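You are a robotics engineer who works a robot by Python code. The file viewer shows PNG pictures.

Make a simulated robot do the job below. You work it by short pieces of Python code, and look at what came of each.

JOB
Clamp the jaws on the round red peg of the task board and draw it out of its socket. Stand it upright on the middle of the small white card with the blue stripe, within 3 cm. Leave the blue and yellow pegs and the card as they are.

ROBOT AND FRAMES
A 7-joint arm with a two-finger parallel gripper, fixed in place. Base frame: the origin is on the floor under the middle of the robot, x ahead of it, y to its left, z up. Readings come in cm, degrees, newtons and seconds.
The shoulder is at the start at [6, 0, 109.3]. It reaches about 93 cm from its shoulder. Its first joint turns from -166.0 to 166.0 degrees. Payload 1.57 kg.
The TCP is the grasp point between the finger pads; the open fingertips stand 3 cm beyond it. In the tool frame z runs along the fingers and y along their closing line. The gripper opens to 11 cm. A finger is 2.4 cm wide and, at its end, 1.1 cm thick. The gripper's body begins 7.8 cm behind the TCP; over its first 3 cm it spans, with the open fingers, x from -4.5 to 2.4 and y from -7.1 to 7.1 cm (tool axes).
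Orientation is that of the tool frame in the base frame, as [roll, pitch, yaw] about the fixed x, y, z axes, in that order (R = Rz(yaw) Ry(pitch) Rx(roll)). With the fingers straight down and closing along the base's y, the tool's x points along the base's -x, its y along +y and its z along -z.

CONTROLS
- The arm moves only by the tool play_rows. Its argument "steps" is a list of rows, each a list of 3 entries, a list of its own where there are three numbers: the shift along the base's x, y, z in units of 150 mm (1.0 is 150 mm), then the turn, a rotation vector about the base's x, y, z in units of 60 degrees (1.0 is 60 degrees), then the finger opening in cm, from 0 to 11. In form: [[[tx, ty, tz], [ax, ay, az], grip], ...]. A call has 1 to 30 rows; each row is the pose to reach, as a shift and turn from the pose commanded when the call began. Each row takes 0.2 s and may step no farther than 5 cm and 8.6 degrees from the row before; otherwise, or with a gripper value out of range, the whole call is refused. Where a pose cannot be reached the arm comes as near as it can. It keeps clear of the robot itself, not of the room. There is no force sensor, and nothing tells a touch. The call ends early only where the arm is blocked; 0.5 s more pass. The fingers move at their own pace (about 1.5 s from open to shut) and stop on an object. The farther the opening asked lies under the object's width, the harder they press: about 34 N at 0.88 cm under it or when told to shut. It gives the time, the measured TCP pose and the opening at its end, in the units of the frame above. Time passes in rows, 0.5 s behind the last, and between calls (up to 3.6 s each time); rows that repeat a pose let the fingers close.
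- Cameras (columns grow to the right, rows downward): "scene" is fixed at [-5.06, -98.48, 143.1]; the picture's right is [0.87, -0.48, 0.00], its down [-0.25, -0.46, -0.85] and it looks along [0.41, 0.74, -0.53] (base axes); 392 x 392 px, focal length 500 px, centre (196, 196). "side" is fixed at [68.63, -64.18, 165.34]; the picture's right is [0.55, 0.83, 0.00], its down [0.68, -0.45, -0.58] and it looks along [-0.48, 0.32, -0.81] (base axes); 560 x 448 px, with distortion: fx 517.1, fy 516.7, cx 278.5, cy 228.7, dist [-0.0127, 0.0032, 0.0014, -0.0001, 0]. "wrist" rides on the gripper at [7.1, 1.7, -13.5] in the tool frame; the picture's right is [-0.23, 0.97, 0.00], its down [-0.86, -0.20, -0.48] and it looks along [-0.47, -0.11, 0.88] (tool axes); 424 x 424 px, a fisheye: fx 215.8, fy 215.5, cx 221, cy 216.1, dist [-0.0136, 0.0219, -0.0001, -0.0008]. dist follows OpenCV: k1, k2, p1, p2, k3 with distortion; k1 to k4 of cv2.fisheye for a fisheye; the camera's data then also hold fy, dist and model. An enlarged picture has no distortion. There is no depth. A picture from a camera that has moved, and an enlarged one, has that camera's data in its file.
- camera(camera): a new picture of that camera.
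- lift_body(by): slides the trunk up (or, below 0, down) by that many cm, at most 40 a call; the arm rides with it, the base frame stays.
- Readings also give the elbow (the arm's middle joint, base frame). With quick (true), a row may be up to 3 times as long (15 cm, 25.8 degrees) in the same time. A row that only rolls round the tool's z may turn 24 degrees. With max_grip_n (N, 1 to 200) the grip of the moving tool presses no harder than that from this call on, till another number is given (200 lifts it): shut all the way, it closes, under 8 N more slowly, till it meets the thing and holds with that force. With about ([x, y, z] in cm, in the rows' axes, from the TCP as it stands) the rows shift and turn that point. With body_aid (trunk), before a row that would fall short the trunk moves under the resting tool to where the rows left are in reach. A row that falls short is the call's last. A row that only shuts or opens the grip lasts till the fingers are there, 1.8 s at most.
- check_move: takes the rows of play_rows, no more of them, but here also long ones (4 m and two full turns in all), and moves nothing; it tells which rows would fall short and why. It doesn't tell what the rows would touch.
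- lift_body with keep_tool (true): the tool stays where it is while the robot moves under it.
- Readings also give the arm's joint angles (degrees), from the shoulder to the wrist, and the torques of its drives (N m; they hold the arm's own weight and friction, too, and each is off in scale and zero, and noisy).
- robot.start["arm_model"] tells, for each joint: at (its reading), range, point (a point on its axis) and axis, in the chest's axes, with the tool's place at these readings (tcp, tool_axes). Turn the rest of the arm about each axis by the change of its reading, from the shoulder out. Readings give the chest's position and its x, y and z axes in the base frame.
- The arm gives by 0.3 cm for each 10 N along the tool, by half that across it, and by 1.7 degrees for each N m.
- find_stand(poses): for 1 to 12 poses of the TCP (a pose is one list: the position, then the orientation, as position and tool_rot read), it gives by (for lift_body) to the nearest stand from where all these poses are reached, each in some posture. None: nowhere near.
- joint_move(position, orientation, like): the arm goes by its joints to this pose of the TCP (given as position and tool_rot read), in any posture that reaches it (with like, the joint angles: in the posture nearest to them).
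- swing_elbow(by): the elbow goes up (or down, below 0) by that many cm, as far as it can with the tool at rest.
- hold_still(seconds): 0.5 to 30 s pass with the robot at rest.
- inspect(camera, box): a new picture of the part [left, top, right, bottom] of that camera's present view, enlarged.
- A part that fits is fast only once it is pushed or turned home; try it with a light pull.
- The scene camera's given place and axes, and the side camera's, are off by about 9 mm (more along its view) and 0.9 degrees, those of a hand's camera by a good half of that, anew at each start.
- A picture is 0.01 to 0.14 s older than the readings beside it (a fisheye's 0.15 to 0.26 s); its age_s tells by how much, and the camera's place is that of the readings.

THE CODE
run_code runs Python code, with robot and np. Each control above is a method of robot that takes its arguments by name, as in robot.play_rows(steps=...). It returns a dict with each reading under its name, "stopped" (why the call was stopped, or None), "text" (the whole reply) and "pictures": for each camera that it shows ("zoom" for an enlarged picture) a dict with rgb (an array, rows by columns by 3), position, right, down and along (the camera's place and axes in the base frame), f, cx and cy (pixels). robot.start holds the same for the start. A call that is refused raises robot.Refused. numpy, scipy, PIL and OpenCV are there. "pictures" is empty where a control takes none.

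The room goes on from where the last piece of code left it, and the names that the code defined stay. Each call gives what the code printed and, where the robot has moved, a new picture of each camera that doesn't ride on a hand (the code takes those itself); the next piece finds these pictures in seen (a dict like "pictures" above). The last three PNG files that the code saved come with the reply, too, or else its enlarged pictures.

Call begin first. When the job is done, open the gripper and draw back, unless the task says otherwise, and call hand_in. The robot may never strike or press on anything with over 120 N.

Request:
begin()

```text
The code runs in /workdir/runs/start0.
clock: 0.0
position: [47.02, -17.29, 119.02]
tool_rot: [-179.9, 0.0, -180.0]
finger_gap: 10.98
joint angles: [23.3, 3.2, 8.3, 78.3, -3.0, 90.2, -20.3]
joint torques: [0.61, -11.91, -12.11, -9.95, -0.1, 0.06, -0.13]
elbow: [13.06, -3.29, 139.56]
trunk travel left (down, up): [-50.0, 9.0]
chest position: [-0.07, 0.02, 109.34]
chest axes: [[1.0, 0.0, 0.0], [0.0, 1.0, 0.0], [0.0, 0.0, 1.0]]
at 0 s; pictures: scene, side
```

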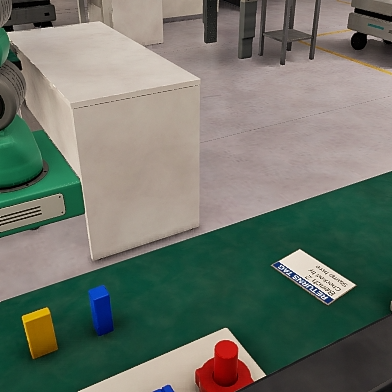

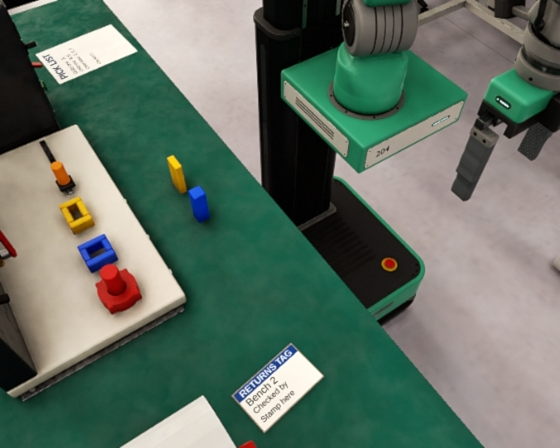

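```python
import json
from PIL import Image
for k,v in robot.start.items():
    if k!='pictures': print(k, v)
for k,p in robot.start['pictures'].items():
    print(k, {a:b for a,b in p.items() if a!='rgb'})
r=robot.camera(camera='wrist')
p=r['pictures']['wrist']; print({a:b for a,b in p.items() if a!='rgb'})
Image.fromarray(p['rgb']).resize((848,848),Image.LANCZOS).save('w.png')
Image.fromarray(robot.start['pictures']['side']['rgb']).resize((1120,896),Image.LANCZOS).save('s.png')
Image.fromarray(robot.start['pictures']['scene']['rgb']).resize((1176,1176),Image.LANCZOS).save('c.png')
```

```text
stopped None
text clock: 0.0
position: [47.02, -17.29, 119.02]
tool_rot: [-179.9, 0.0, -180.0]
finger_gap: 10.98
joint angles: [23.3, 3.2, 8.3, 78.3, -3.0, 90.2, -20.3]
joint torques: [0.61, -11.91, -12.11, -9.95, -0.1, 0.06, -0.13]
elbow: [13.06, -3.29, 139.56]
trunk travel left (down, up): [-50.0, 9.0]
chest position: [-0.07, 0.02, 109.34]
chest axes: [[1.0, 0.0, 0.0], [0.0, 1.0, 0.0], [0.0, 0.0, 1.0]]
clock 0.0
position [47.02, -17.29, 119.02]
tool_rot [-179.9, 0.0, -180.0]
finger_gap 10.98
joint angles [23.3, 3.2, 8.3, 78.3, -3.0, 90.2, -20.3]
joint torques [0.61, -11.91, -12.11, -9.95, -0.1, 0.06, -0.13]
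elbow [13.06, -3.29, 139.56]
trunk travel left (down, up) [-50.0, 9.0]
chest position [-0.07, 0.02, 109.34]
chest axes [[1.0, 0.0, 0.0], [0.0, 1.0, 0.0], [0.0, 0.0, 1.0]]
arm_model {'at': [23.33, 3.22, 8.29, 78.29, -3.04, 90.19, -20.28], 'range': [[-164.0, 164.0], [-84.0, 118.0], [-26.0, 95.0], [2.0, 147.0], [-84.0, 84.0], [-115.0, 115.0], [-172.0, 172.0]], 'point': [[6.0, 0.0, -16.4], [6.0, 0.0, 0.01], [6.81, -0.35, 15.62], [13.01, -3.03, 30.21], [39.9, -14.62, 34.01], [47.15, -17.3, 34.04], [47.15, -17.3, 27.04]], 'axis': [[0.0, 0.0, -1.0], [0.396, 0.9183, 0.0], [0.396, 0.9183, 0.0], [0.396, 0.9183, 0.0], [0.003, -0.0013, -1.0], [0.3467, 0.938, -0.0002], [-0.0001, -0.0002, -1.0]], 'slides': [False, False, False, False, False, False, False], 'tcp': [47.14, -17.3, 9.74], 'tool_axes': [[-1.0, 0.0001, 0.0001], [0.0001, 1.0, -0.0002], [-0.0001, -0.0002, -1.0]]}
scene {'position': array([ -5.06, -98.48, 143.1 ]), 'right': array([ 0.8749, -0.4843,  0.    ]), 'down': array([-0.2544, -0.4595, -0.851 ]), 'along': array([ 0.4121,  0.7445, -0.5252]), 'f': 499.6, 'cx': 196.0, 'cy': 196.0, 'age_s': 0.082}
wrist {'position': array([ 40.03, -15.63, 132.65]), 'right': array([ 2.260e-01,  9.741e-01, -3.000e-04]), 'down': array([ 0.8555, -0.1984,  0.4783]), 'along': array([ 0.4658, -0.1083, -0.8782]), 'f': 215.8, 'cx': 221.0, 'cy': 216.1, 'fy': 215.5, 'dist': array([-0.0136,  0.0219, -0.0001, -0.0008]), 'model': 'fisheye', 'age_s': 0.217}
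side {'position': array([ 68.63, -64.18, 165.34]), 'right': array([0.5533, 0.833 , 0.    ]), 'down': array([ 0.6778, -0.4503, -0.5812]), 'along': array([-0.4841,  0.3216, -0.8138]), 'f': 517.1, 'cx': 278.5, 'cy': 228.7, 'fy': 516.7, 'dist': array([-0.0127,  0.0032,  0.0014, -0.0001,  0.    ]), 'model': 'radial', 'age_s': 0.045}
{'position': array([ 40.03, -15.63, 132.65]), 'right': array([ 2.260e-01,  9.741e-01, -3.000e-04]), 'down': array([ 0.8555, -0.1984,  0.4783]), 'along': array([ 0.4658, -0.1083, -0.8782]), 'f': 215.8, 'cx': 221.0, 'cy': 216.1, 'fy': 215.5, 'dist': array([-0.0136,  0.0219, -0.0001, -0.0008]), 'model': 'fisheye', 'age_s': 0.217}
at 0 s; pictures: w.png, s.png, c.png
```

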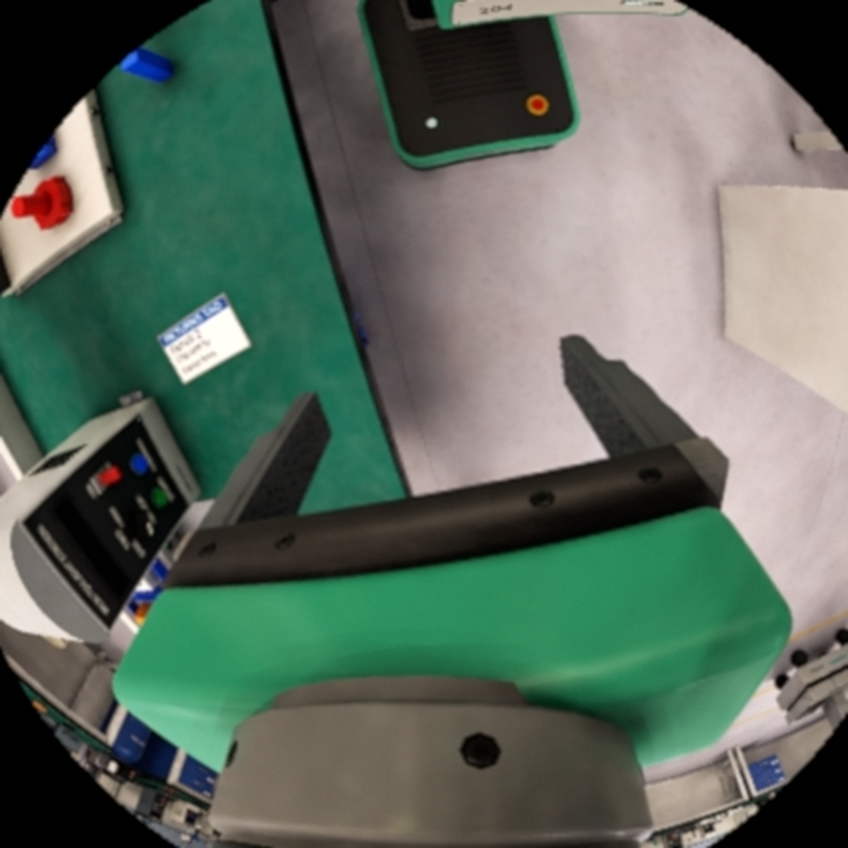

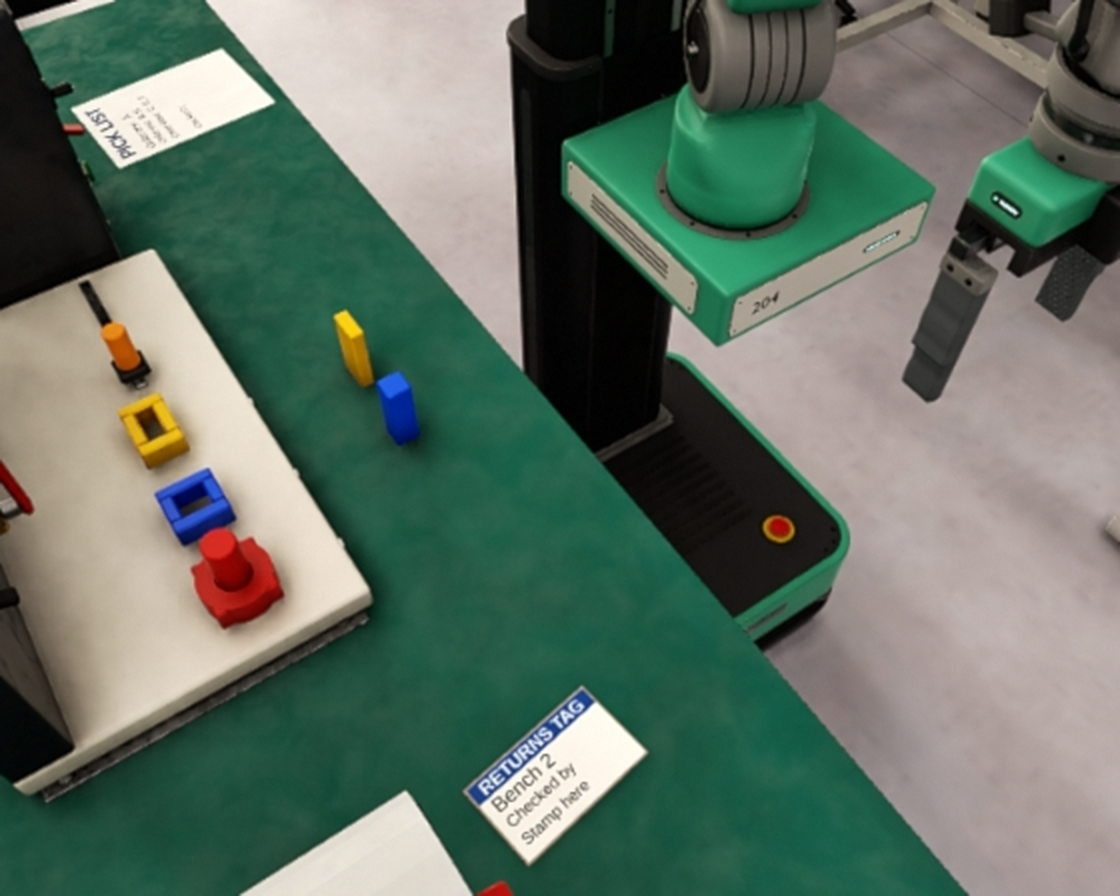

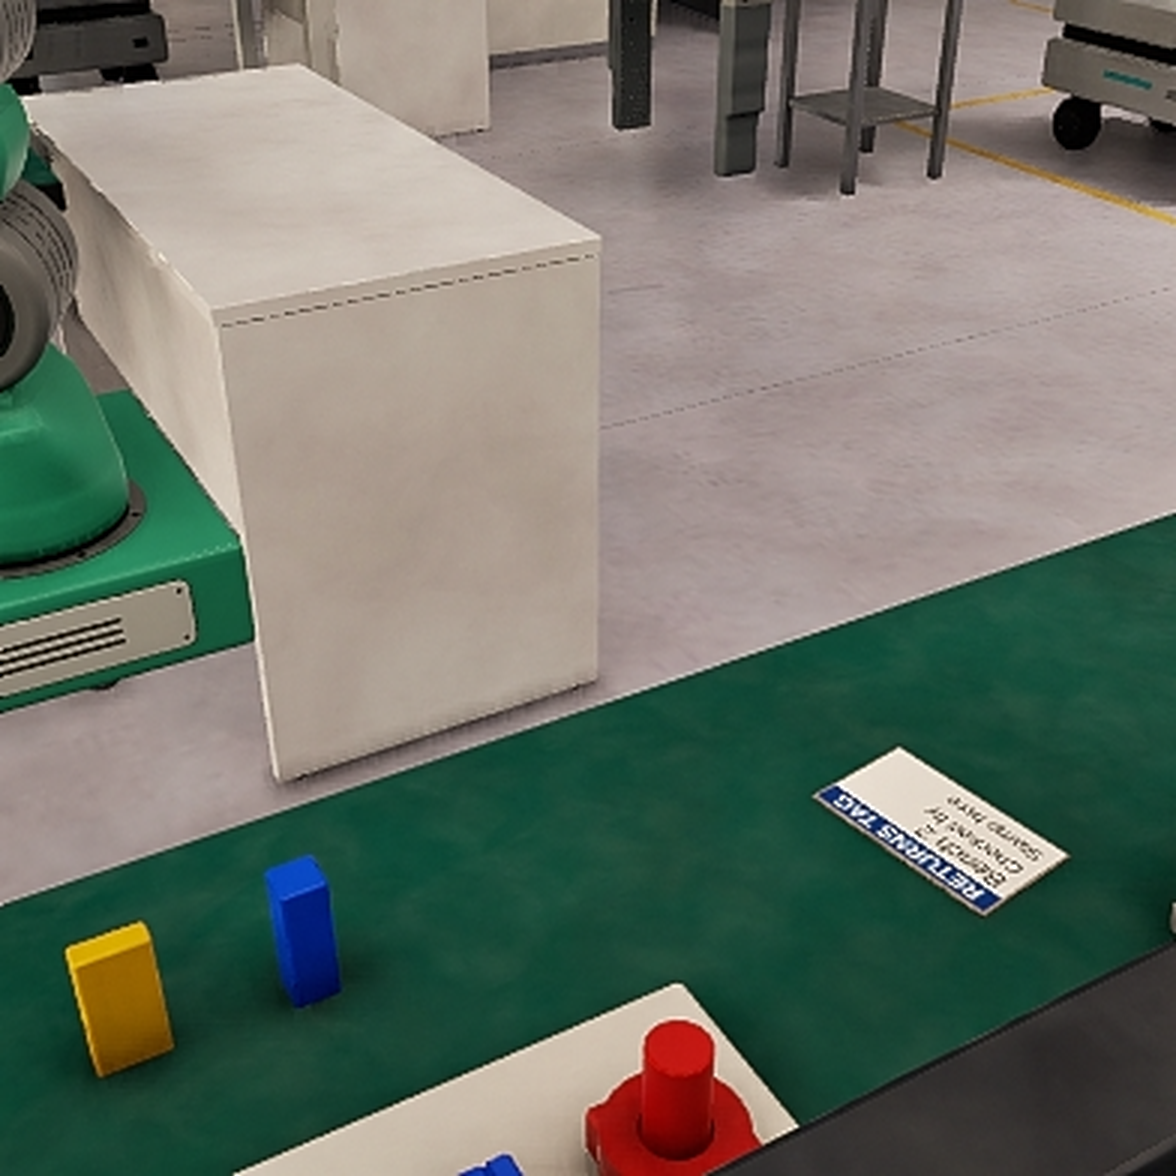

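```python
import cv2
from scipy.spatial.transform import Rotation as Rot
np.set_printoptions(precision=2,suppress=True)
def ray(p,u,v):
    f=p['f']; fy=p.get('fy',f)
    K=np.array([[f,0,p['cx']],[0,fy,p['cy']],[0,0,1.]])
    pt=np.array([[[u,v]]],float)
    m=p.get('model')
    if m=='fisheye':
        xd=(u-p['cx'])/f; yd=(v-p['cy'])/fy; td=np.hypot(xd,yd); k=p['dist']; t=td
        for _ in range(20): t=td/(1+k[0]*t**2+k[1]*t**4+k[2]*t**6+k[3]*t**8)
        s=np.sin(t)/max(td,1e-9); c=np.array([xd*s,yd*s,np.cos(t)])
    elif m=='radial':
        x,y=cv2.undistortPoints(pt,K,np.array(p['dist'],float))[0,0]; c=np.array([x,y,1])
    else:
        c=np.array([(u-p['cx'])/f,(v-p['cy'])/fy,1])
    d=c[0]*np.array(p['right'])+c[1]*np.array(p['down'])+c[2]*np.array(p['along'])
    return np.array(p['position'],float), d/np.linalg.norm(d)
def proj(p,X):
    d=np.array(X,float)-p['position']; c=np.array([d@p['right'],d@p['down'],d@p['along']])
    f=p['f']; fy=p.get('fy',f); m=p.get('model')
    if m=='fisheye':
        r=np.hypot(c[0],c[1]); t=np.arctan2(r,c[2]); k=p['dist']; td=t*(1+k[0]*t**2+k[1]*t**4+k[2]*t**6+k[3]*t**8)
        return np.array([p['cx']+f*td*c[0]/r,p['cy']+fy*td*c[1]/r])
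    x,y=c[0]/c[2],c[1]/c[2]
    if m=='radial':
        k=p['dist']; r2=x*x+y*y; s=1+k[0]*r2+k[1]*r2*r2
        x,y=x*s+2*k[2]*x*y+k[3]*(r2+2*x*x), y*s+k[2]*(r2+2*y*y)+2*k[3]*x*y
    return np.array([p['cx']+f*x,p['cy']+fy*y])
def tri(rs):
    A=np.zeros((3,3));b=np.zeros(3)
    for o,d in rs:
        M=np.eye(3)-np.outer(d,d);A+=M;b+=M@o
    X=np.linalg.solve(A,b)
    return X,np.array([np.linalg.norm((np.eye(3)-np.outer(d,d))@(X-o)) for o,d in rs])
def onz(r,z):
    o,d=r; return o+d*(z-o[2])/d[2]
S=robot.start['pictures']['side'];C=robot.start['pictures']['scene'];W0=p
def rs(u,v): return ray(S,u/2-.25,v/2-.25)
def rc(u,v): return ray(C,u/3-.33,v/3-.33)
def rw(u,v): return ray(W0,u/2-.25,v/2-.25)
for n,a,b,c in [('c1',(583,686),(812,797),(224,293)),('c2',(464,791),(986,915),(158,338)),('c3',(528,864),(1070,855),(184,384)),('c4',(648,752),(899,746),(251,343)),('redtop',(218,545),(679,1047),(17,208)),('bluetop',(394,384),(296,874),(130,62))]:
    print(n,tri([rs(*a),rc(*b)]),tri([rs(*a),rc(*b),rw(*c)]))
r=robot.inspect(camera='side',box=[60,220,170,330]); Image.fromarray(r['pictures']['zoom']['rgb']).save('z1.png'); Z1=r['pictures']['zoom']
r=robot.inspect(camera='scene',box=[180,312,270,392]); Image.fromarray(r['pictures']['zoom']['rgb']).save('z2.png'); Z2=r['pictures']['zoom']
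print({a:b for a,b in Z1.items() if a!='rgb'},Z1['rgb'].shape)
```

```text
c1 (array([ 41.06, -43.27,  84.61]), array([0.12, 0.12])) (array([ 40.99, -43.14,  84.42]), array([0.19, 0.17, 0.2 ]))
c2 (array([ 43.25, -56.07,  84.79]), array([0.03, 0.03])) (array([ 43.17, -55.84,  84.34]), array([0.18, 0.36, 0.37]))
c3 (array([ 50.62, -54.86,  84.97]), array([0.01, 0.01])) (array([ 50.55, -54.62,  84.47]), array([0.19, 0.39, 0.42]))
c4 (array([ 48.61, -42.17,  84.91]), array([0.14, 0.14])) (array([ 48.4 , -41.97,  84.56]), array([0.29, 0.38, 0.5 ]))
redtop (array([ 18.77, -63.26,  94.82]), array([0.13, 0.13])) (array([ 18.91, -63.08,  94.4 ]), array([0.4 , 0.21, 0.4 ]))
bluetop (array([  9.39, -42.83,  91.91]), array([0.28, 0.28])) (array([  9.84, -42.81,  91.58]), array([0.41, 0.72, 0.97]))
{'position': array([ 68.63, -64.18, 165.34]), 'right': array([0.55, 0.83, 0.  ]), 'down': array([ 0.68, -0.45, -0.58]), 'along': array([-0.48,  0.32, -0.81]), 'f': 2089.3, 'cx': 941.4, 'cy': 35.8, 'age_s': 0.045} (445, 560, 3)
at 0 s; pictures: z1.png, z2.png
```

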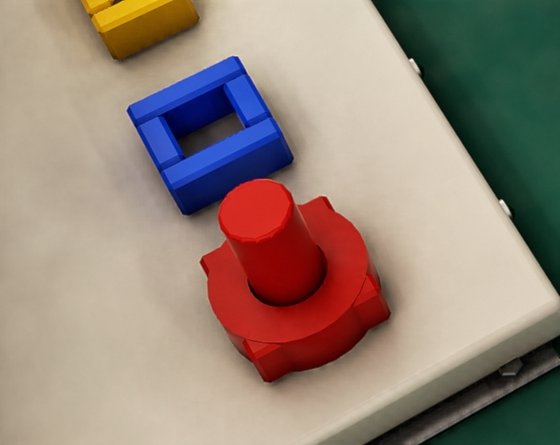

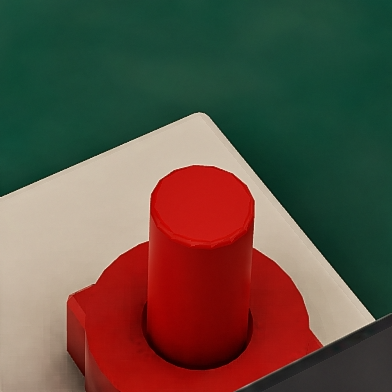

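```python
state={'pos':np.array(robot.start['position']),'R':Rot.from_euler('xyz',robot.start['tool_rot'],degrees=True),'grip':11.0}
def Rdown(yaw): # yaw 0: tool x along -x
    return Rot.from_euler('z',yaw,degrees=True)*Rot.from_euler('xyz',[180,0,180],degrees=True)
def mkrows(pos,R=None,grip=None,step=3.0,astep=6.0,ease=True):
    R=state['R'] if R is None else R
    g=state['grip'] if grip is None else grip
    d=np.array(pos,float)-state['pos']; rv=(R*state['R'].inv()).as_rotvec(degrees=True)
    n=max(1,int(np.ceil(max(np.linalg.norm(d)/step,np.linalg.norm(rv)/astep))))
    if ease and n>=2:
        n=min(30,int(np.ceil(n*1.4)))
        w=np.minimum(1,np.minimum(np.arange(1,n+1),np.arange(n,0,-1))/3.); s=np.cumsum(w)/w.sum()
    else: s=np.arange(1,n+1)/n
    return [[list(d*t/15),list(rv*t/60),g] for t in s],R,g
def show(r):
    print({k:r.get(k) for k in ['clock','position','tool_rot','finger_gap','joint angles','joint torques','elbow','stopped']})
def move(pos,R=None,grip=None,step=3.0,astep=6.0,check=False,**kw):
    rows,R,g=mkrows(pos,R,grip,step,astep)
    if check:
        print(robot.check_move(steps=rows)['text']); return
    r=robot.play_rows(steps=rows,**kw); show(r)
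    if r['stopped']:
        print(r['text']); state['pos']=np.array(r['position']); state['R']=Rot.from_euler('xyz',r['tool_rot'],degrees=True)
    else:
        state['pos']=np.array(pos,float); state['R']=R
    state['grip']=g
    return r
def wrist(name='w.png'):
    p=robot.camera(camera='wrist')['pictures']['wrist']
    Image.fromarray(p['rgb']).resize((848,848),Image.LANCZOS).save(name); return p
def zoom(cam,box,name):
    p=robot.inspect(camera=cam,box=[int(b) for b in box])['pictures']['zoom']
    Image.fromarray(p['rgb']).save(name); return p
print(tri([ray(Z1,256,210),ray(Z2,202,204)]))
print(tri([ray(Z1,287,270),ray(Z2,199,328)]))
move([22,-46,119],Rdown(-90),check=True)
```

```text
(array([ 18.77, -63.25,  94.82]), array([0.06, 0.06]))
(array([ 18.69, -63.34,  89.79]), array([0.05, 0.05]))
every row is in reach
at 0 s; pictures: scene, side
```

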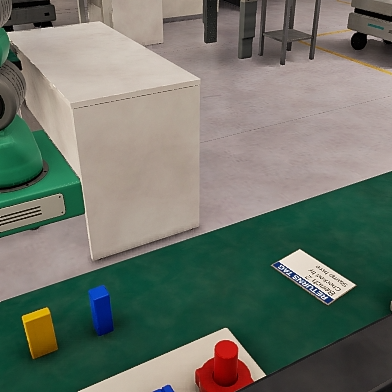

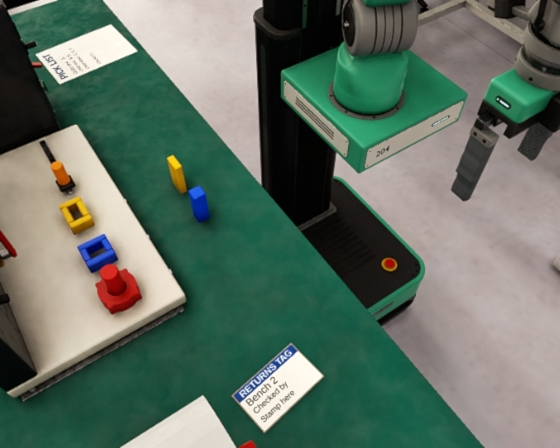

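```python
move([22,-46,119],Rdown(-90))
W1=wrist()
```

```text
{'clock': 5.0, 'position': [22.11, -45.91, 118.99], 'tool_rot': [179.7, 0.1, 90.2], 'finger_gap': 10.98, 'joint angles': [69.3, 15.9, -1.6, 74.2, 8.8, 91.4, 11.7], 'joint torques': [1.01, -14.99, -11.71, -9.17, -0.23, 0.0, -0.1], 'elbow': [10.06, -10.98, 138.72], 'stopped': None}
at 5 s; pictures: scene, side, w.png
```

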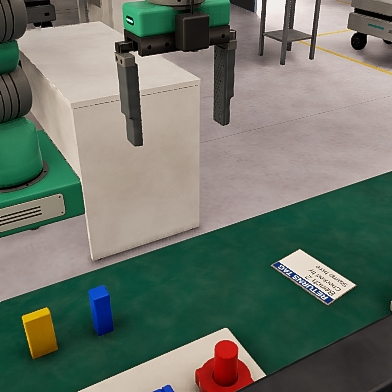

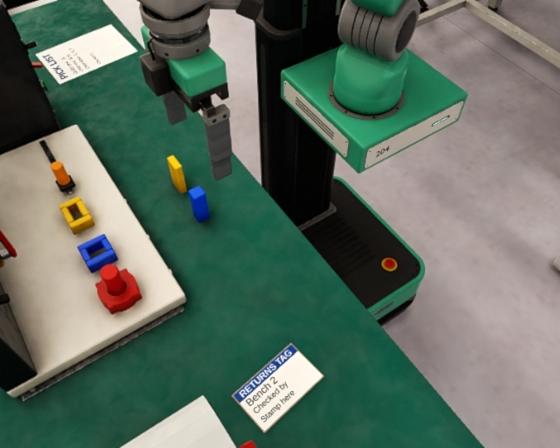

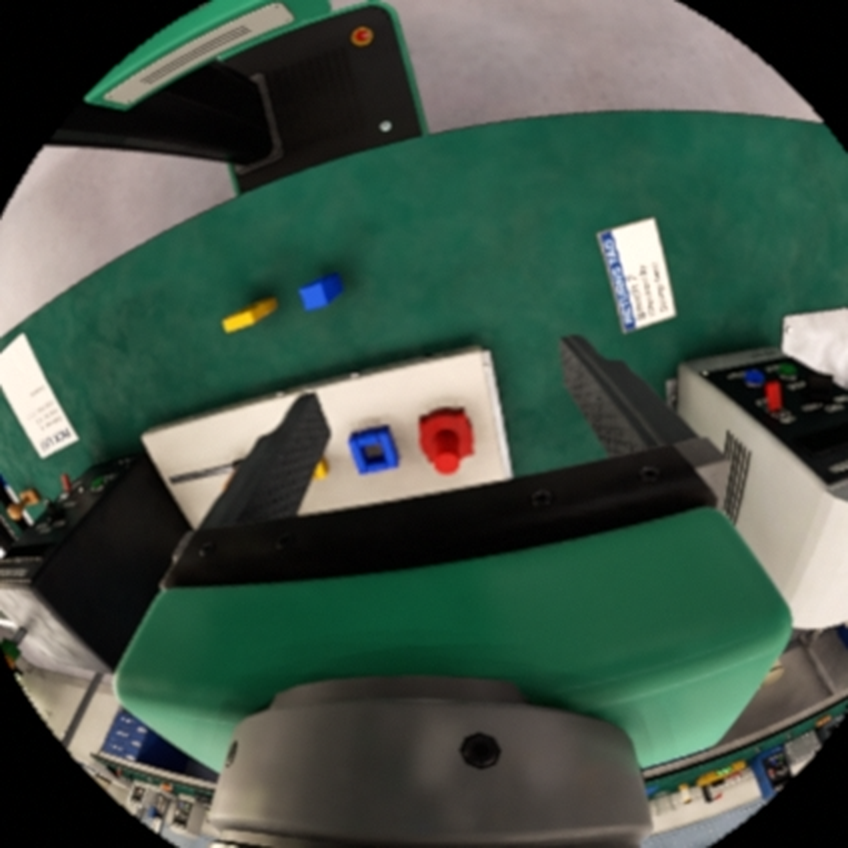

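```python
for z in (86.5,87.5):
    print(z,'panel foot',onz(rs(74,748),z),'board corner',onz(rs(372,595),z),onz(rc(680,983),z))
print(tri([rs(372,595),rc(680,983),ray(W1,482/2,349/2)]))
for z in (100,105,110,115,120):
    print(z,onz(rc(730,1172),z),onz(rc(1172,950),z), 'red thing',onz(rs(30,510),z), 'black', onz(rs(15,597),z))
print(onz(ray(W1,448/2-.25,461/2-.25),94.8))
Rt=Rot.from_euler('x',-35,degrees=True)*Rdown(-90)
print(Rt.as_matrix())
move([22,-48,122],Rt,check=True)
```

```text
86.5 panel foot [ 24.02 -79.95  86.5 ] board corner [ 24.96 -54.23  86.5 ] [ 25.05 -53.57  86.5 ]
87.5 panel foot [ 24.58 -79.75  87.5 ] board corner [ 25.51 -54.36  87.5 ] [ 24.51 -54.36  87.5 ]
(array([ 25.03, -53.95,  86.69]), array([0.3 , 0.23, 0.17]))
100 [ 14.85 -72.29 100.  ] [ 35.74 -72.19 100.  ] red thing [ 11.81 -74.03 100.  ] black [ 18.53 -77.16 100.  ]
105 [ 12.54 -75.33 105.  ] [ 31.   -75.24 105.  ] red thing [ 16.15 -73.28 105.  ] black [ 22.36 -76.17 105.  ]
110 [ 10.23 -78.37 110.  ] [ 26.27 -78.29 110.  ] red thing [ 20.5  -72.52 110.  ] black [ 26.2  -75.18 110.  ]
115 [  7.92 -81.41 115.  ] [ 21.54 -81.34 115.  ] red thing [ 24.85 -71.77 115.  ] black [ 30.03 -74.18 115.  ]
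120 [  5.61 -84.45 120.  ] [ 16.81 -84.39 120.  ] red thing [ 29.2  -71.02 120.  ] black [ 33.87 -73.19 120.  ]
[ 19.25 -62.14  94.8 ]
[[-0.    1.    0.  ]
 [ 0.82  0.   -0.57]
 [-0.57 -0.   -0.82]]
every row is in reach
at 5 s; pictures: scene, side
```

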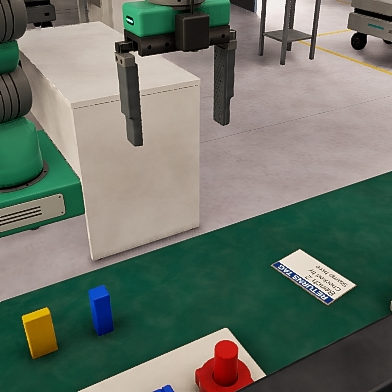

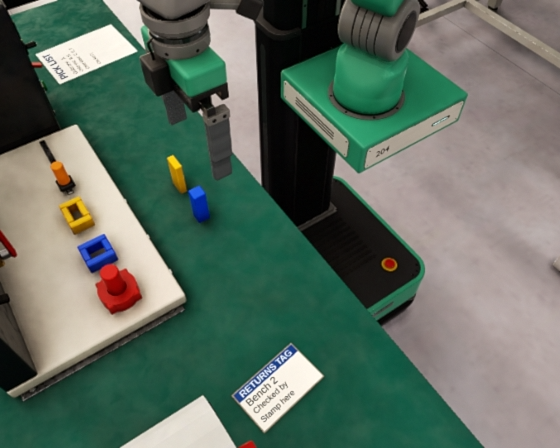

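```python
move([22,-50,120],Rt)
W2=wrist()
```

```text
{'clock': 7.3, 'position': [22.35, -49.88, 120.05], 'tool_rot': [-179.8, 35.2, 90.4], 'finger_gap': 10.98, 'joint angles': [60.8, -2.3, 1.0, 98.3, 25.0, 48.6, 4.9], 'joint torques': [1.05, -10.34, -11.4, -10.22, -0.15, -0.73, -0.11], 'elbow': [7.08, -2.16, 140.64], 'stopped': None}
at 7 s; pictures: scene, side, w.png
```

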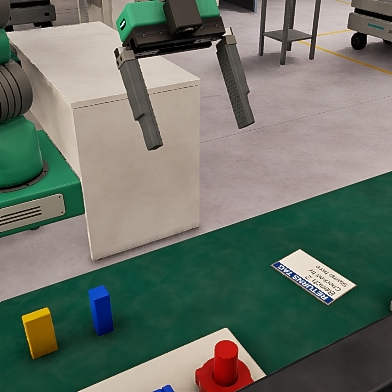

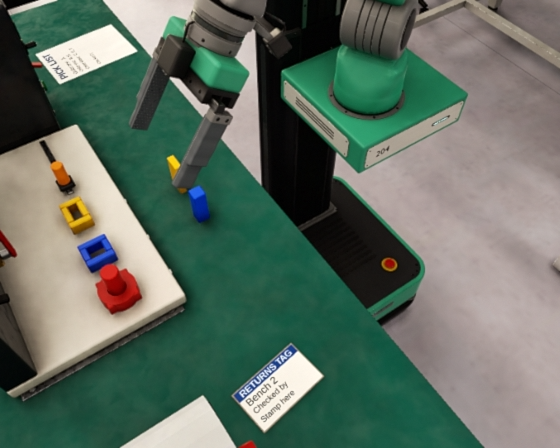

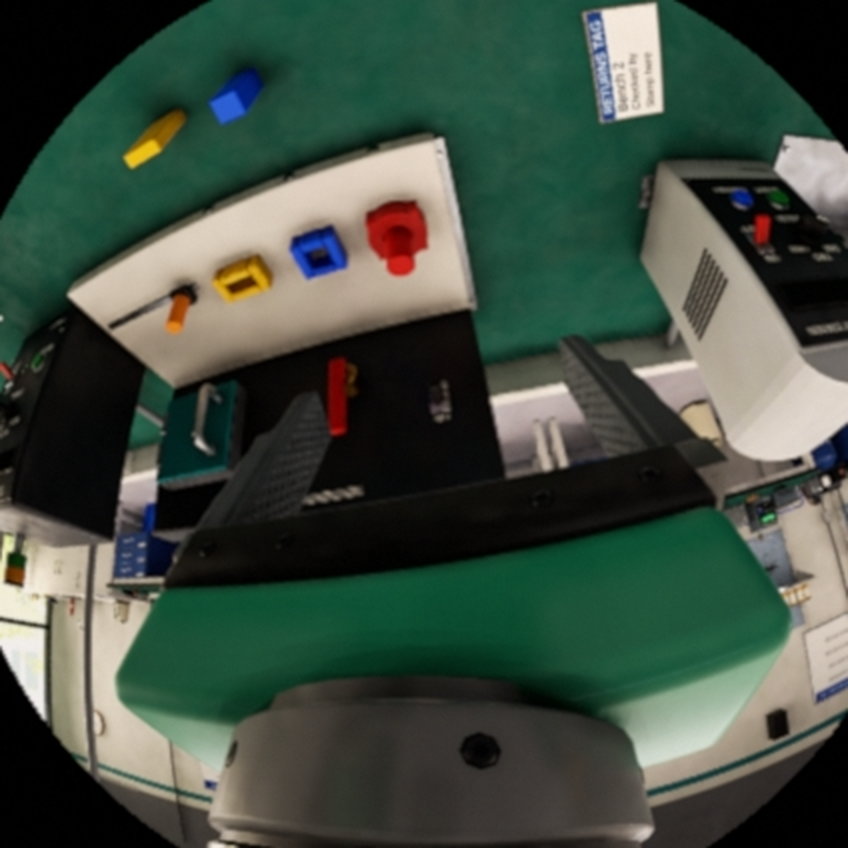

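```python
print('lever',tri([rs(30,510),ray(W2,338/2,432/2)]),tri([rs(30,510),ray(W2,338/2,360/2)]))
print('peg',tri([ray(W1,448/2-.25,461/2-.25),ray(W2,401/2-.25,263/2-.25),ray(W0,17/2,208/2)]))
move([19,-55,116],Rdown(-90))
W3=wrist('w3.png')
move([19,-62.8,104],Rdown(-90),step=2.5)
W4=wrist('w4.png')
```

```text
lever (array([ 10.69, -74.05, 103.35]), array([3.05, 3.05])) (array([  8.2 , -74.63,  95.59]), array([0.18, 0.18]))
peg (array([ 19.22, -62.85,  94.32]), array([0.35, 0.46, 0.17]))
{'clock': 9.7, 'position': [19.19, -54.76, 115.92], 'tool_rot': [179.9, 0.3, 90.3], 'finger_gap': 10.98, 'joint angles': [76.3, 34.2, -6.0, 58.5, 0.9, 93.0, 12.5], 'joint torques': [0.04, -18.56, -13.8, -9.36, -0.1, -0.08, -0.13], 'elbow': [10.54, -18.73, 134.49], 'stopped': None}
{'clock': 11.9, 'position': [19.3, -62.68, 103.91], 'tool_rot': [179.8, 0.1, 90.4], 'finger_gap': 10.98, 'joint angles': [75.2, 54.0, 1.8, 33.6, 25.1, 90.4, -10.5], 'joint torques': [0.74, -23.4, -15.73, -9.62, -0.05, -0.05, -0.1], 'elbow': [13.09, -26.89, 123.74], 'stopped': None}
at 12 s; pictures: scene, side, w3.png, w4.png
```

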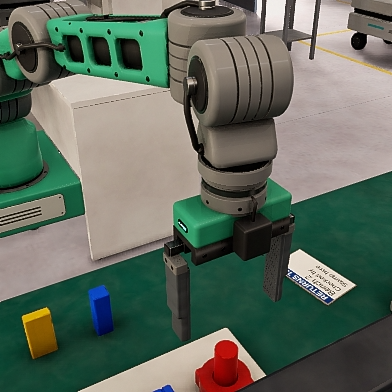

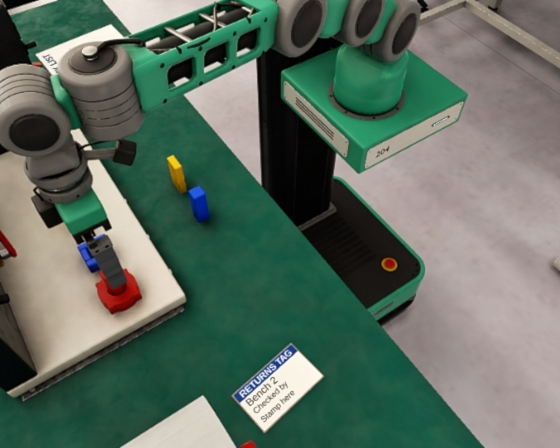

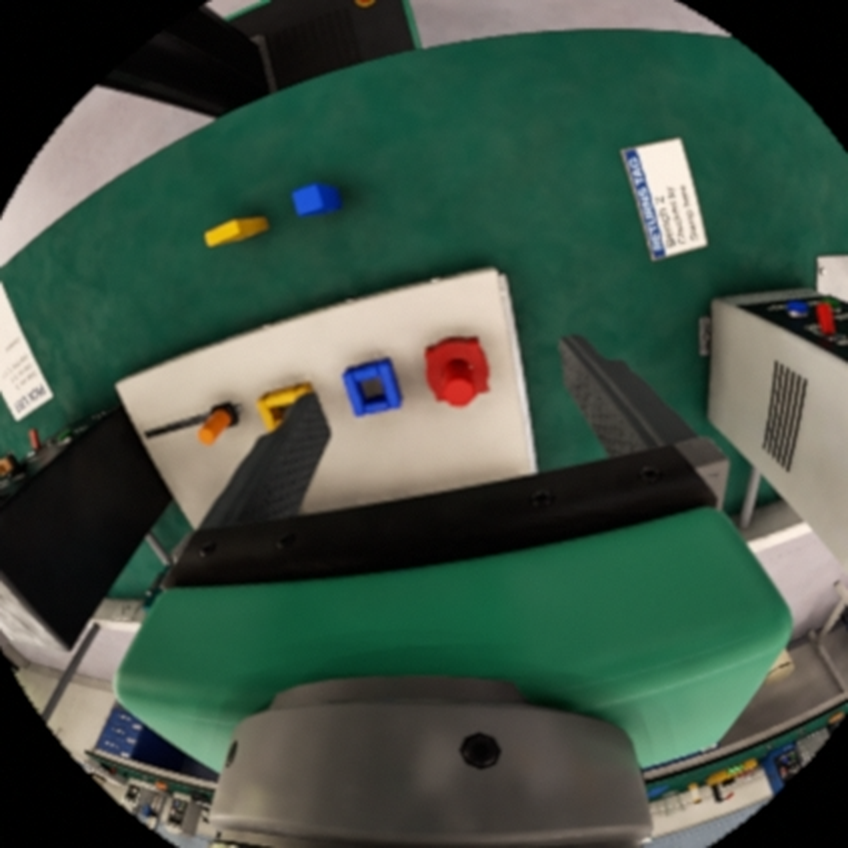

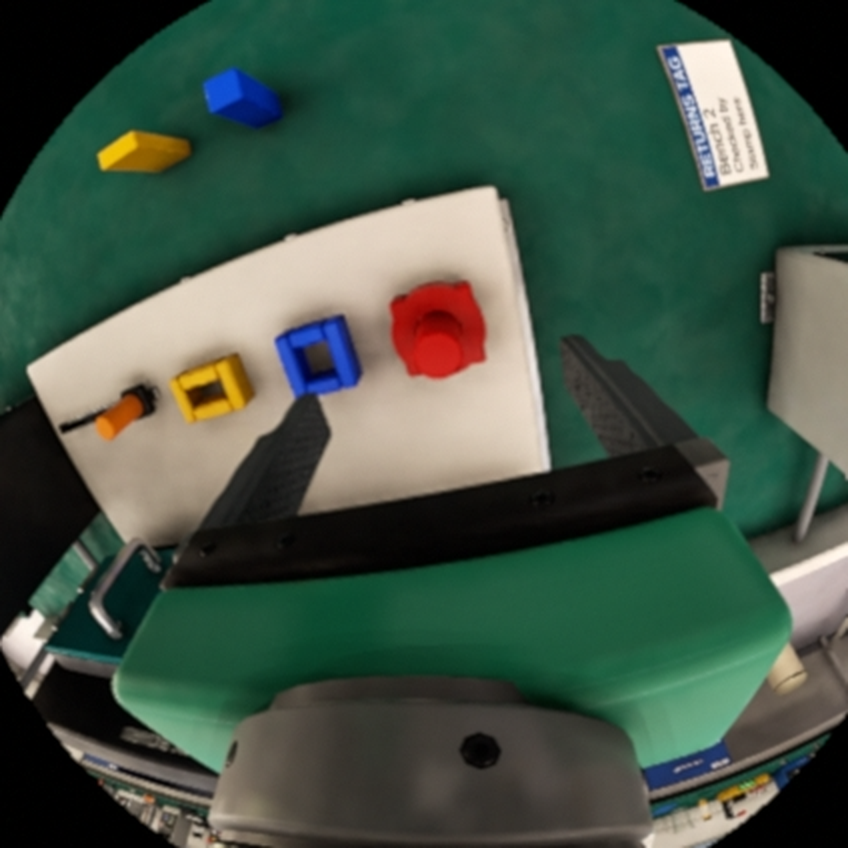

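```python
from PIL import ImageDraw
r=robot.hold_still(seconds=0.5); show(r); cur=r
def toolpt(r,v): return np.array(r['position'])+Rot.from_euler('xyz',r['tool_rot'],degrees=True).apply(v)
def mark(p,pts,name,sc=2):
    im=Image.fromarray(p['rgb']); im=im.resize((im.width*sc,im.height*sc),Image.LANCZOS); d=ImageDraw.Draw(im)
    for X in pts:
        u,v=(proj(p,X)+.5)*sc-.5; d.ellipse([u-2,v-2,u+2,v+2],outline=(255,255,0))
    im.save(name)
g=r['finger_gap']/2
tips=[toolpt(r,[x,y,3]) for x in(-1.2,1.2) for y in (-g,g)]
ZW=zoom('wrist',[135,125,305,255],'a.png'); mark(ZW,tips+[[19.2,-62.8,94.4]],'a.png')
ZC=zoom('scene',[160,260,292,392],'b.png'); mark(ZC,tips+[[19.2,-62.8,94.4]],'b.png')
ZS=zoom('side',[60,220,170,330],'c.png'); mark(ZS,tips+[[19.2,-62.8,94.4]],'c.png')
print({a:b for a,b in ZW.items() if a!='rgb'})
```

```text
{'clock': 12.4, 'position': [19.3, -62.71, 103.94], 'tool_rot': [179.8, 0.1, 90.4], 'finger_gap': 10.98, 'joint angles': [75.2, 54.0, 1.9, 33.5, 25.2, 90.4, -10.6], 'joint torques': [0.46, -23.04, -15.48, -9.72, -0.08, 0.02, -0.1], 'elbow': [13.09, -26.89, 123.74], 'stopped': None}
{'position': array([ 20.93, -55.7 , 117.34]), 'right': array([ 0.98, -0.22,  0.01]), 'down': array([-0.2 , -0.86,  0.48]), 'along': array([-0.1 , -0.47, -0.88]), 'f': 475.8, 'cx': 214.6, 'cy': 279.7, 'age_s': 0.215}
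at 12 s; pictures: scene, side, a.png, b.png, c.png
```

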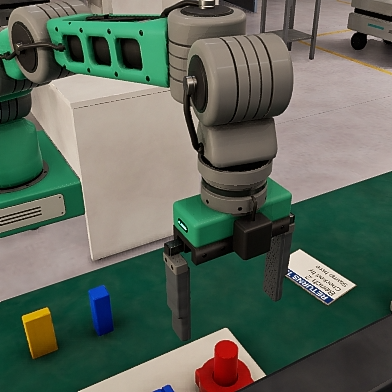

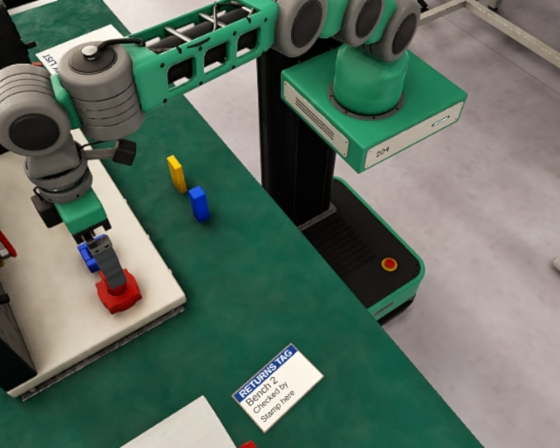

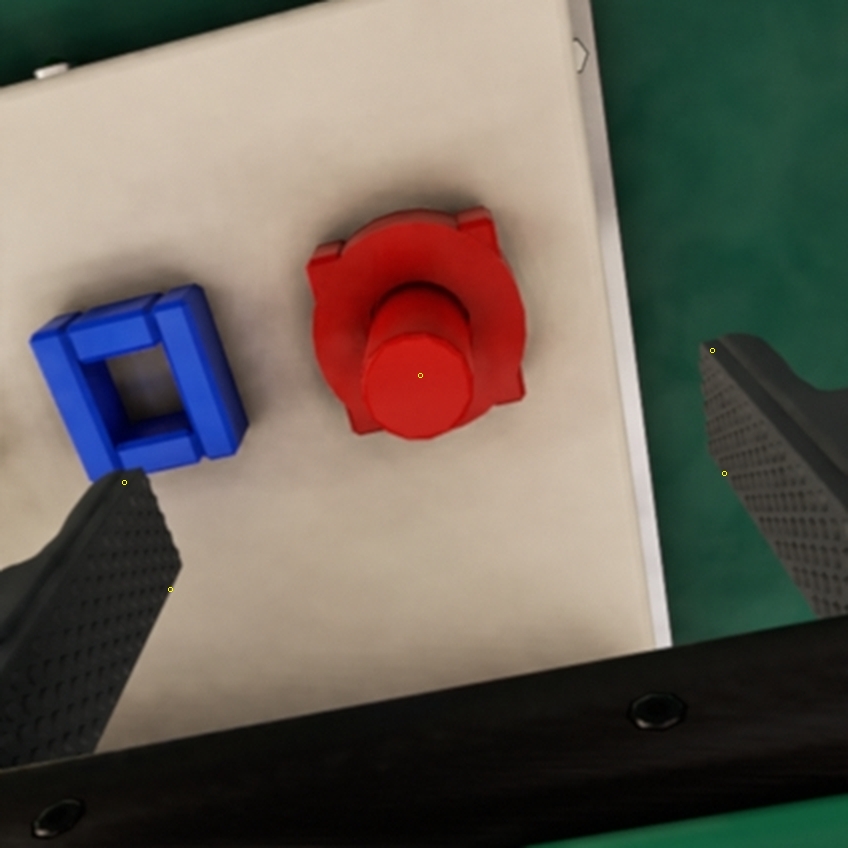

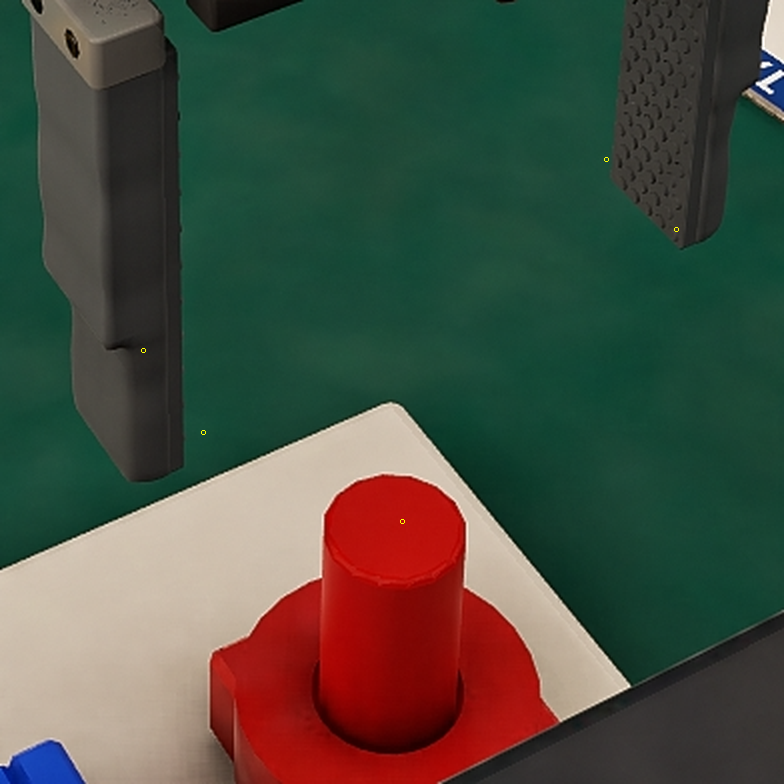

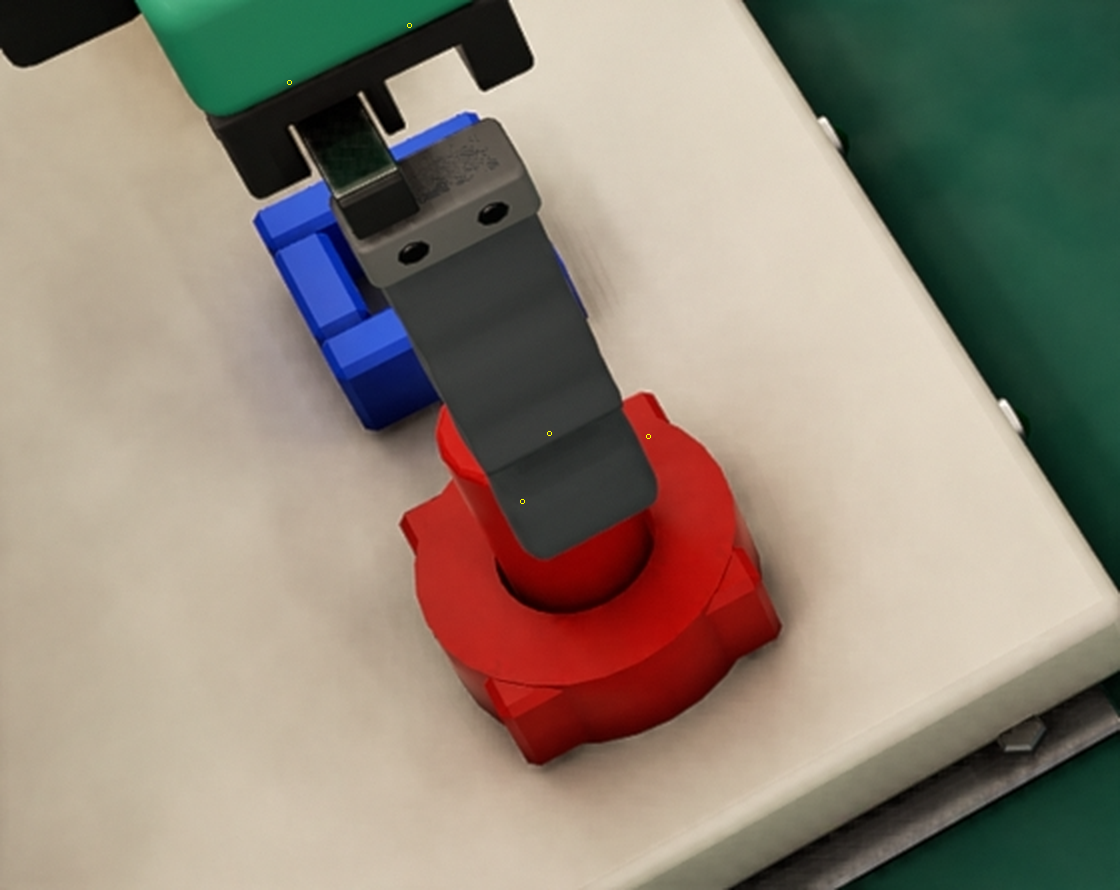

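```python
from scipy.optimize import least_squares
# obs: (picture, camera id, point, u, v, sigma px)
obs=[]
def add(p,cam,sc,d,sig):
    for n,(u,v) in d.items(): obs.append((p,cam,n,(u+.5)/sc-.5,(v+.5)/sc-.5,sig))
add(S,'s',2,dict(c1=(583,686),c2=(464,791),c3=(528,864),c4=(648,752),bt=(394,384),bc=(372,595)),.8)
add(C,'c',3,dict(c1=(812,797),c2=(986,915),c3=(1070,855),c4=(899,746),bt=(296,874),bc=(680,983)),.8)
add(Z1,'s',1,dict(pt=(256,210)),2);add(Z2,'c',1,dict(pt=(202,204)),2)
add(W0,'w',2,dict(c1=(224,293),c2=(158,338),c3=(184,384),c4=(251,343)),.7)
add(W1,'w',2,dict(c1=(597,233),c2=(625,333),c3=(677,316),c4=(655,218),pt=(448,461),bt=(313,297),bc=(483,349)),.7)
add(W2,'w',2,dict(c1=(583,11),c2=(600,124),c3=(664,112),c4=(658,2),pt=(401,263),bt=(226,108),bc=(435,137)),.7)
add(W3,'w',2,dict(c1=(621,150),c2=(653,261),c3=(708,245),c4=(681,138),pt=(460,391),bt=(309,201),bc=(498,269)),.7)
add(W4,'w',2,dict(c1=(657,45),c2=(704,191),c3=(769,178),c4=(731,40),bt=(224,90),bc=(496,187)),.7)
add(ZW,'w',1,dict(pt=(417,385)),1)
fixed={}
def addfix(p,cam,sc,r,v,uv,sig):
    n='f%d'%len(fixed); fixed[n]=toolpt(r,v); add(p,cam,sc,{n:uv},sig)
addfix(ZW,'w',2/2*2,cur,[1.1,-5.5,3],(143,470),3);addfix(ZW,'w',2,cur,[-1.1,-5.5,3],(181,566),3)
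addfix(ZW,'w',2,cur,[1.1,5.5,3],(700,343),3);addfix(ZW,'w',2,cur,[-1.1,5.5,3],(712,452),3)
addfix(ZC,'c',2,cur,[-1.2,-5.6,3],(183,469),5);addfix(ZC,'c',2,cur,[-1.2,5.6,3],(682,249),5);addfix(ZC,'c',2,cur,[1.2,5.6,3],(610,180),5)
addfix(ZS,'s',2,cur,[-1.2,6.6,3],(535,565),4);addfix(ZS,'s',2,cur,[1.2,6.6,3],(664,500),4)
obs=[o for o in obs if not(o[0] is ZW and o[2]=='pt')]; add(ZW,'w',2,dict(pt=(417,385)),1)
def corr(p,x):
    B=np.array([p['right'],p['down'],p['along']]).T
    q=dict(p); q['position']=np.array(p['position'])+B@x[:3]
    B2=B@Rot.from_rotvec(x[3:6],degrees=True).as_matrix()
    q['right'],q['down'],q['along']=B2.T; return q
names=['c1','c2','c3','c4','pt','bt','bc']
init=dict(c1=[41,-43.2,84.5],c2=[43.2,-56,84.5],c3=[50.6,-54.7,84.5],c4=[48.5,-42,84.5],pt=[19,-63,94.5],bt=[9.5,-42.8,91.7],bc=[25,-54,86.7])
ci={'w':0,'s':6,'c':12}
def solve():
    def res(x):
        P={n:x[18+3*i:21+3*i] for i,n in enumerate(names)};P.update(fixed)
        o=[]
        for p,cam,n,u,v,s in obs:
            o+=list((proj(corr(p,x[ci[cam]:ci[cam]+6]),P[n])-[u,v])/s)
        o+=list(x[:18]/np.array([.35,.35,.5,.4,.4,.4]+[.6,.6,1.5,.6,.6,.6]*2))
        o+=[(P['c%d'%i][2]-P['c1'][2])/.03 for i in (2,3,4)]
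        return np.array(o)
    x0=np.r_[np.zeros(18),np.concatenate([init[n] for n in names])]
    s=least_squares(res,x0,loss='soft_l1',f_scale=2); x=s.x
    sd=np.sqrt(np.diag(np.linalg.inv(s.jac.T@s.jac)))
    print(x[:18].reshape(3,6))
    for i,n in enumerate(names): print(n,x[18+3*i:21+3*i],sd[18+3*i:21+3*i])
    rr=res(x)[:2*len(obs)].reshape(-1,2); print('rms',rr.std(),[(o[1],o[2],e) for o,e in zip(obs,rr) if np.abs(e).max()>2])
    return x
X=solve()
```

```text
[[-0.02  0.22 -1.21 -0.57 -0.03 -0.12]
 [-0.01 -0.11  0.76  0.03  0.    0.1 ]
 [-0.09 -0.07  1.99 -0.13  0.29 -0.19]]
c1 [ 40.89 -43.38  85.28] [0.09 0.1  0.13]
c2 [ 42.98 -55.98  85.28] [0.1  0.1  0.13]
c3 [ 50.44 -54.74  85.29] [0.12 0.11 0.13]
c4 [ 48.43 -42.25  85.28] [0.11 0.11 0.13]
pt [ 19.01 -62.97  95.24] [0.06 0.06 0.11]
bt [  9.93 -43.08  92.38] [0.1  0.09 0.18]
bc [ 25.1  -54.05  87.39] [0.08 0.08 0.16]
rms 0.5985719936589031 [('w', 'bt', array([-2.4 , -0.18]))]
at 12 s; pictures: none, as the robot has not moved
```

```python
def now():
    r=robot.hold_still(seconds=0.5); return r
def rel(d,grip=None,step=1.5,drot=None,**kw):
    R=state['R'] if drot is None else Rot.from_rotvec(drot,degrees=True)*state['R']
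    return move(state['pos']+np.array(d,float),R,grip,step=step,**kw)
Rm=Rot.from_euler('xyz',cur['tool_rot'],degrees=True)
dr=(Rdown(-90)*Rm.inv()).as_rotvec(degrees=True); print(dr)
r=rel([-0.3,-0.25,0],grip=6.0,drot=dr)
r=rel([0,0,-7])
cur=now(); show(cur)
g=cur['finger_gap']/2
tips=[toolpt(cur,[x,y,3]) for x in(-1.2,1.2) for y in (-g,g)]
ZW2=zoom('wrist',[165,145,275,255],'a.png'); mark(corr(ZW2,X[:6]),tips+[X[30:33]],'a.png')
ZC2=zoom('scene',[170,282,280,392],'b.png'); mark(corr(ZC2,X[12:18]),tips+[X[30:33]],'b.png')
ZS2=zoom('side',[60,220,170,330],'c.png'); mark(corr(ZS2,X[6:12]),tips+[X[30:33]],'c.png')
```

```text
[ 0.1  0.2 -0.4]
{'clock': 13.6, 'position': [18.99, -62.85, 103.99], 'tool_rot': [179.9, 0.2, 89.7], 'finger_gap': 6.04, 'joint angles': [75.6, 54.4, 1.1, 33.8, 24.3, 90.4, -9.7], 'joint torques': [0.79, -23.01, -15.84, -9.31, -0.24, -0.05, -0.15], 'elbow': [12.73, -26.81, 124.12], 'stopped': None}
{'clock': 15.4, 'position': [18.75, -63.07, 96.99], 'tool_rot': [179.9, 0.3, 89.8], 'finger_gap': 6.04, 'joint angles': [74.1, 53.7, 23.6, 12.3, 39.9, 90.3, -23.8], 'joint torques': [0.8, -22.46, -16.36, -9.44, -0.28, -0.08, -0.05], 'elbow': [13.88, -27.54, 117.05], 'stopped': None}
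{'clock': 15.9, 'position': [18.74, -63.08, 96.96], 'tool_rot': [179.9, 0.3, 89.8], 'finger_gap': 6.04, 'joint angles': [74.1, 53.7, 23.5, 12.3, 39.9, 90.3, -23.7], 'joint torques': [1.02, -22.97, -16.25, -9.37, -0.14, 0.0, -0.11], 'elbow': [13.88, -27.54, 117.05], 'stopped': None}
at 16 s; pictures: scene, side, a.png, b.png, c.png
```

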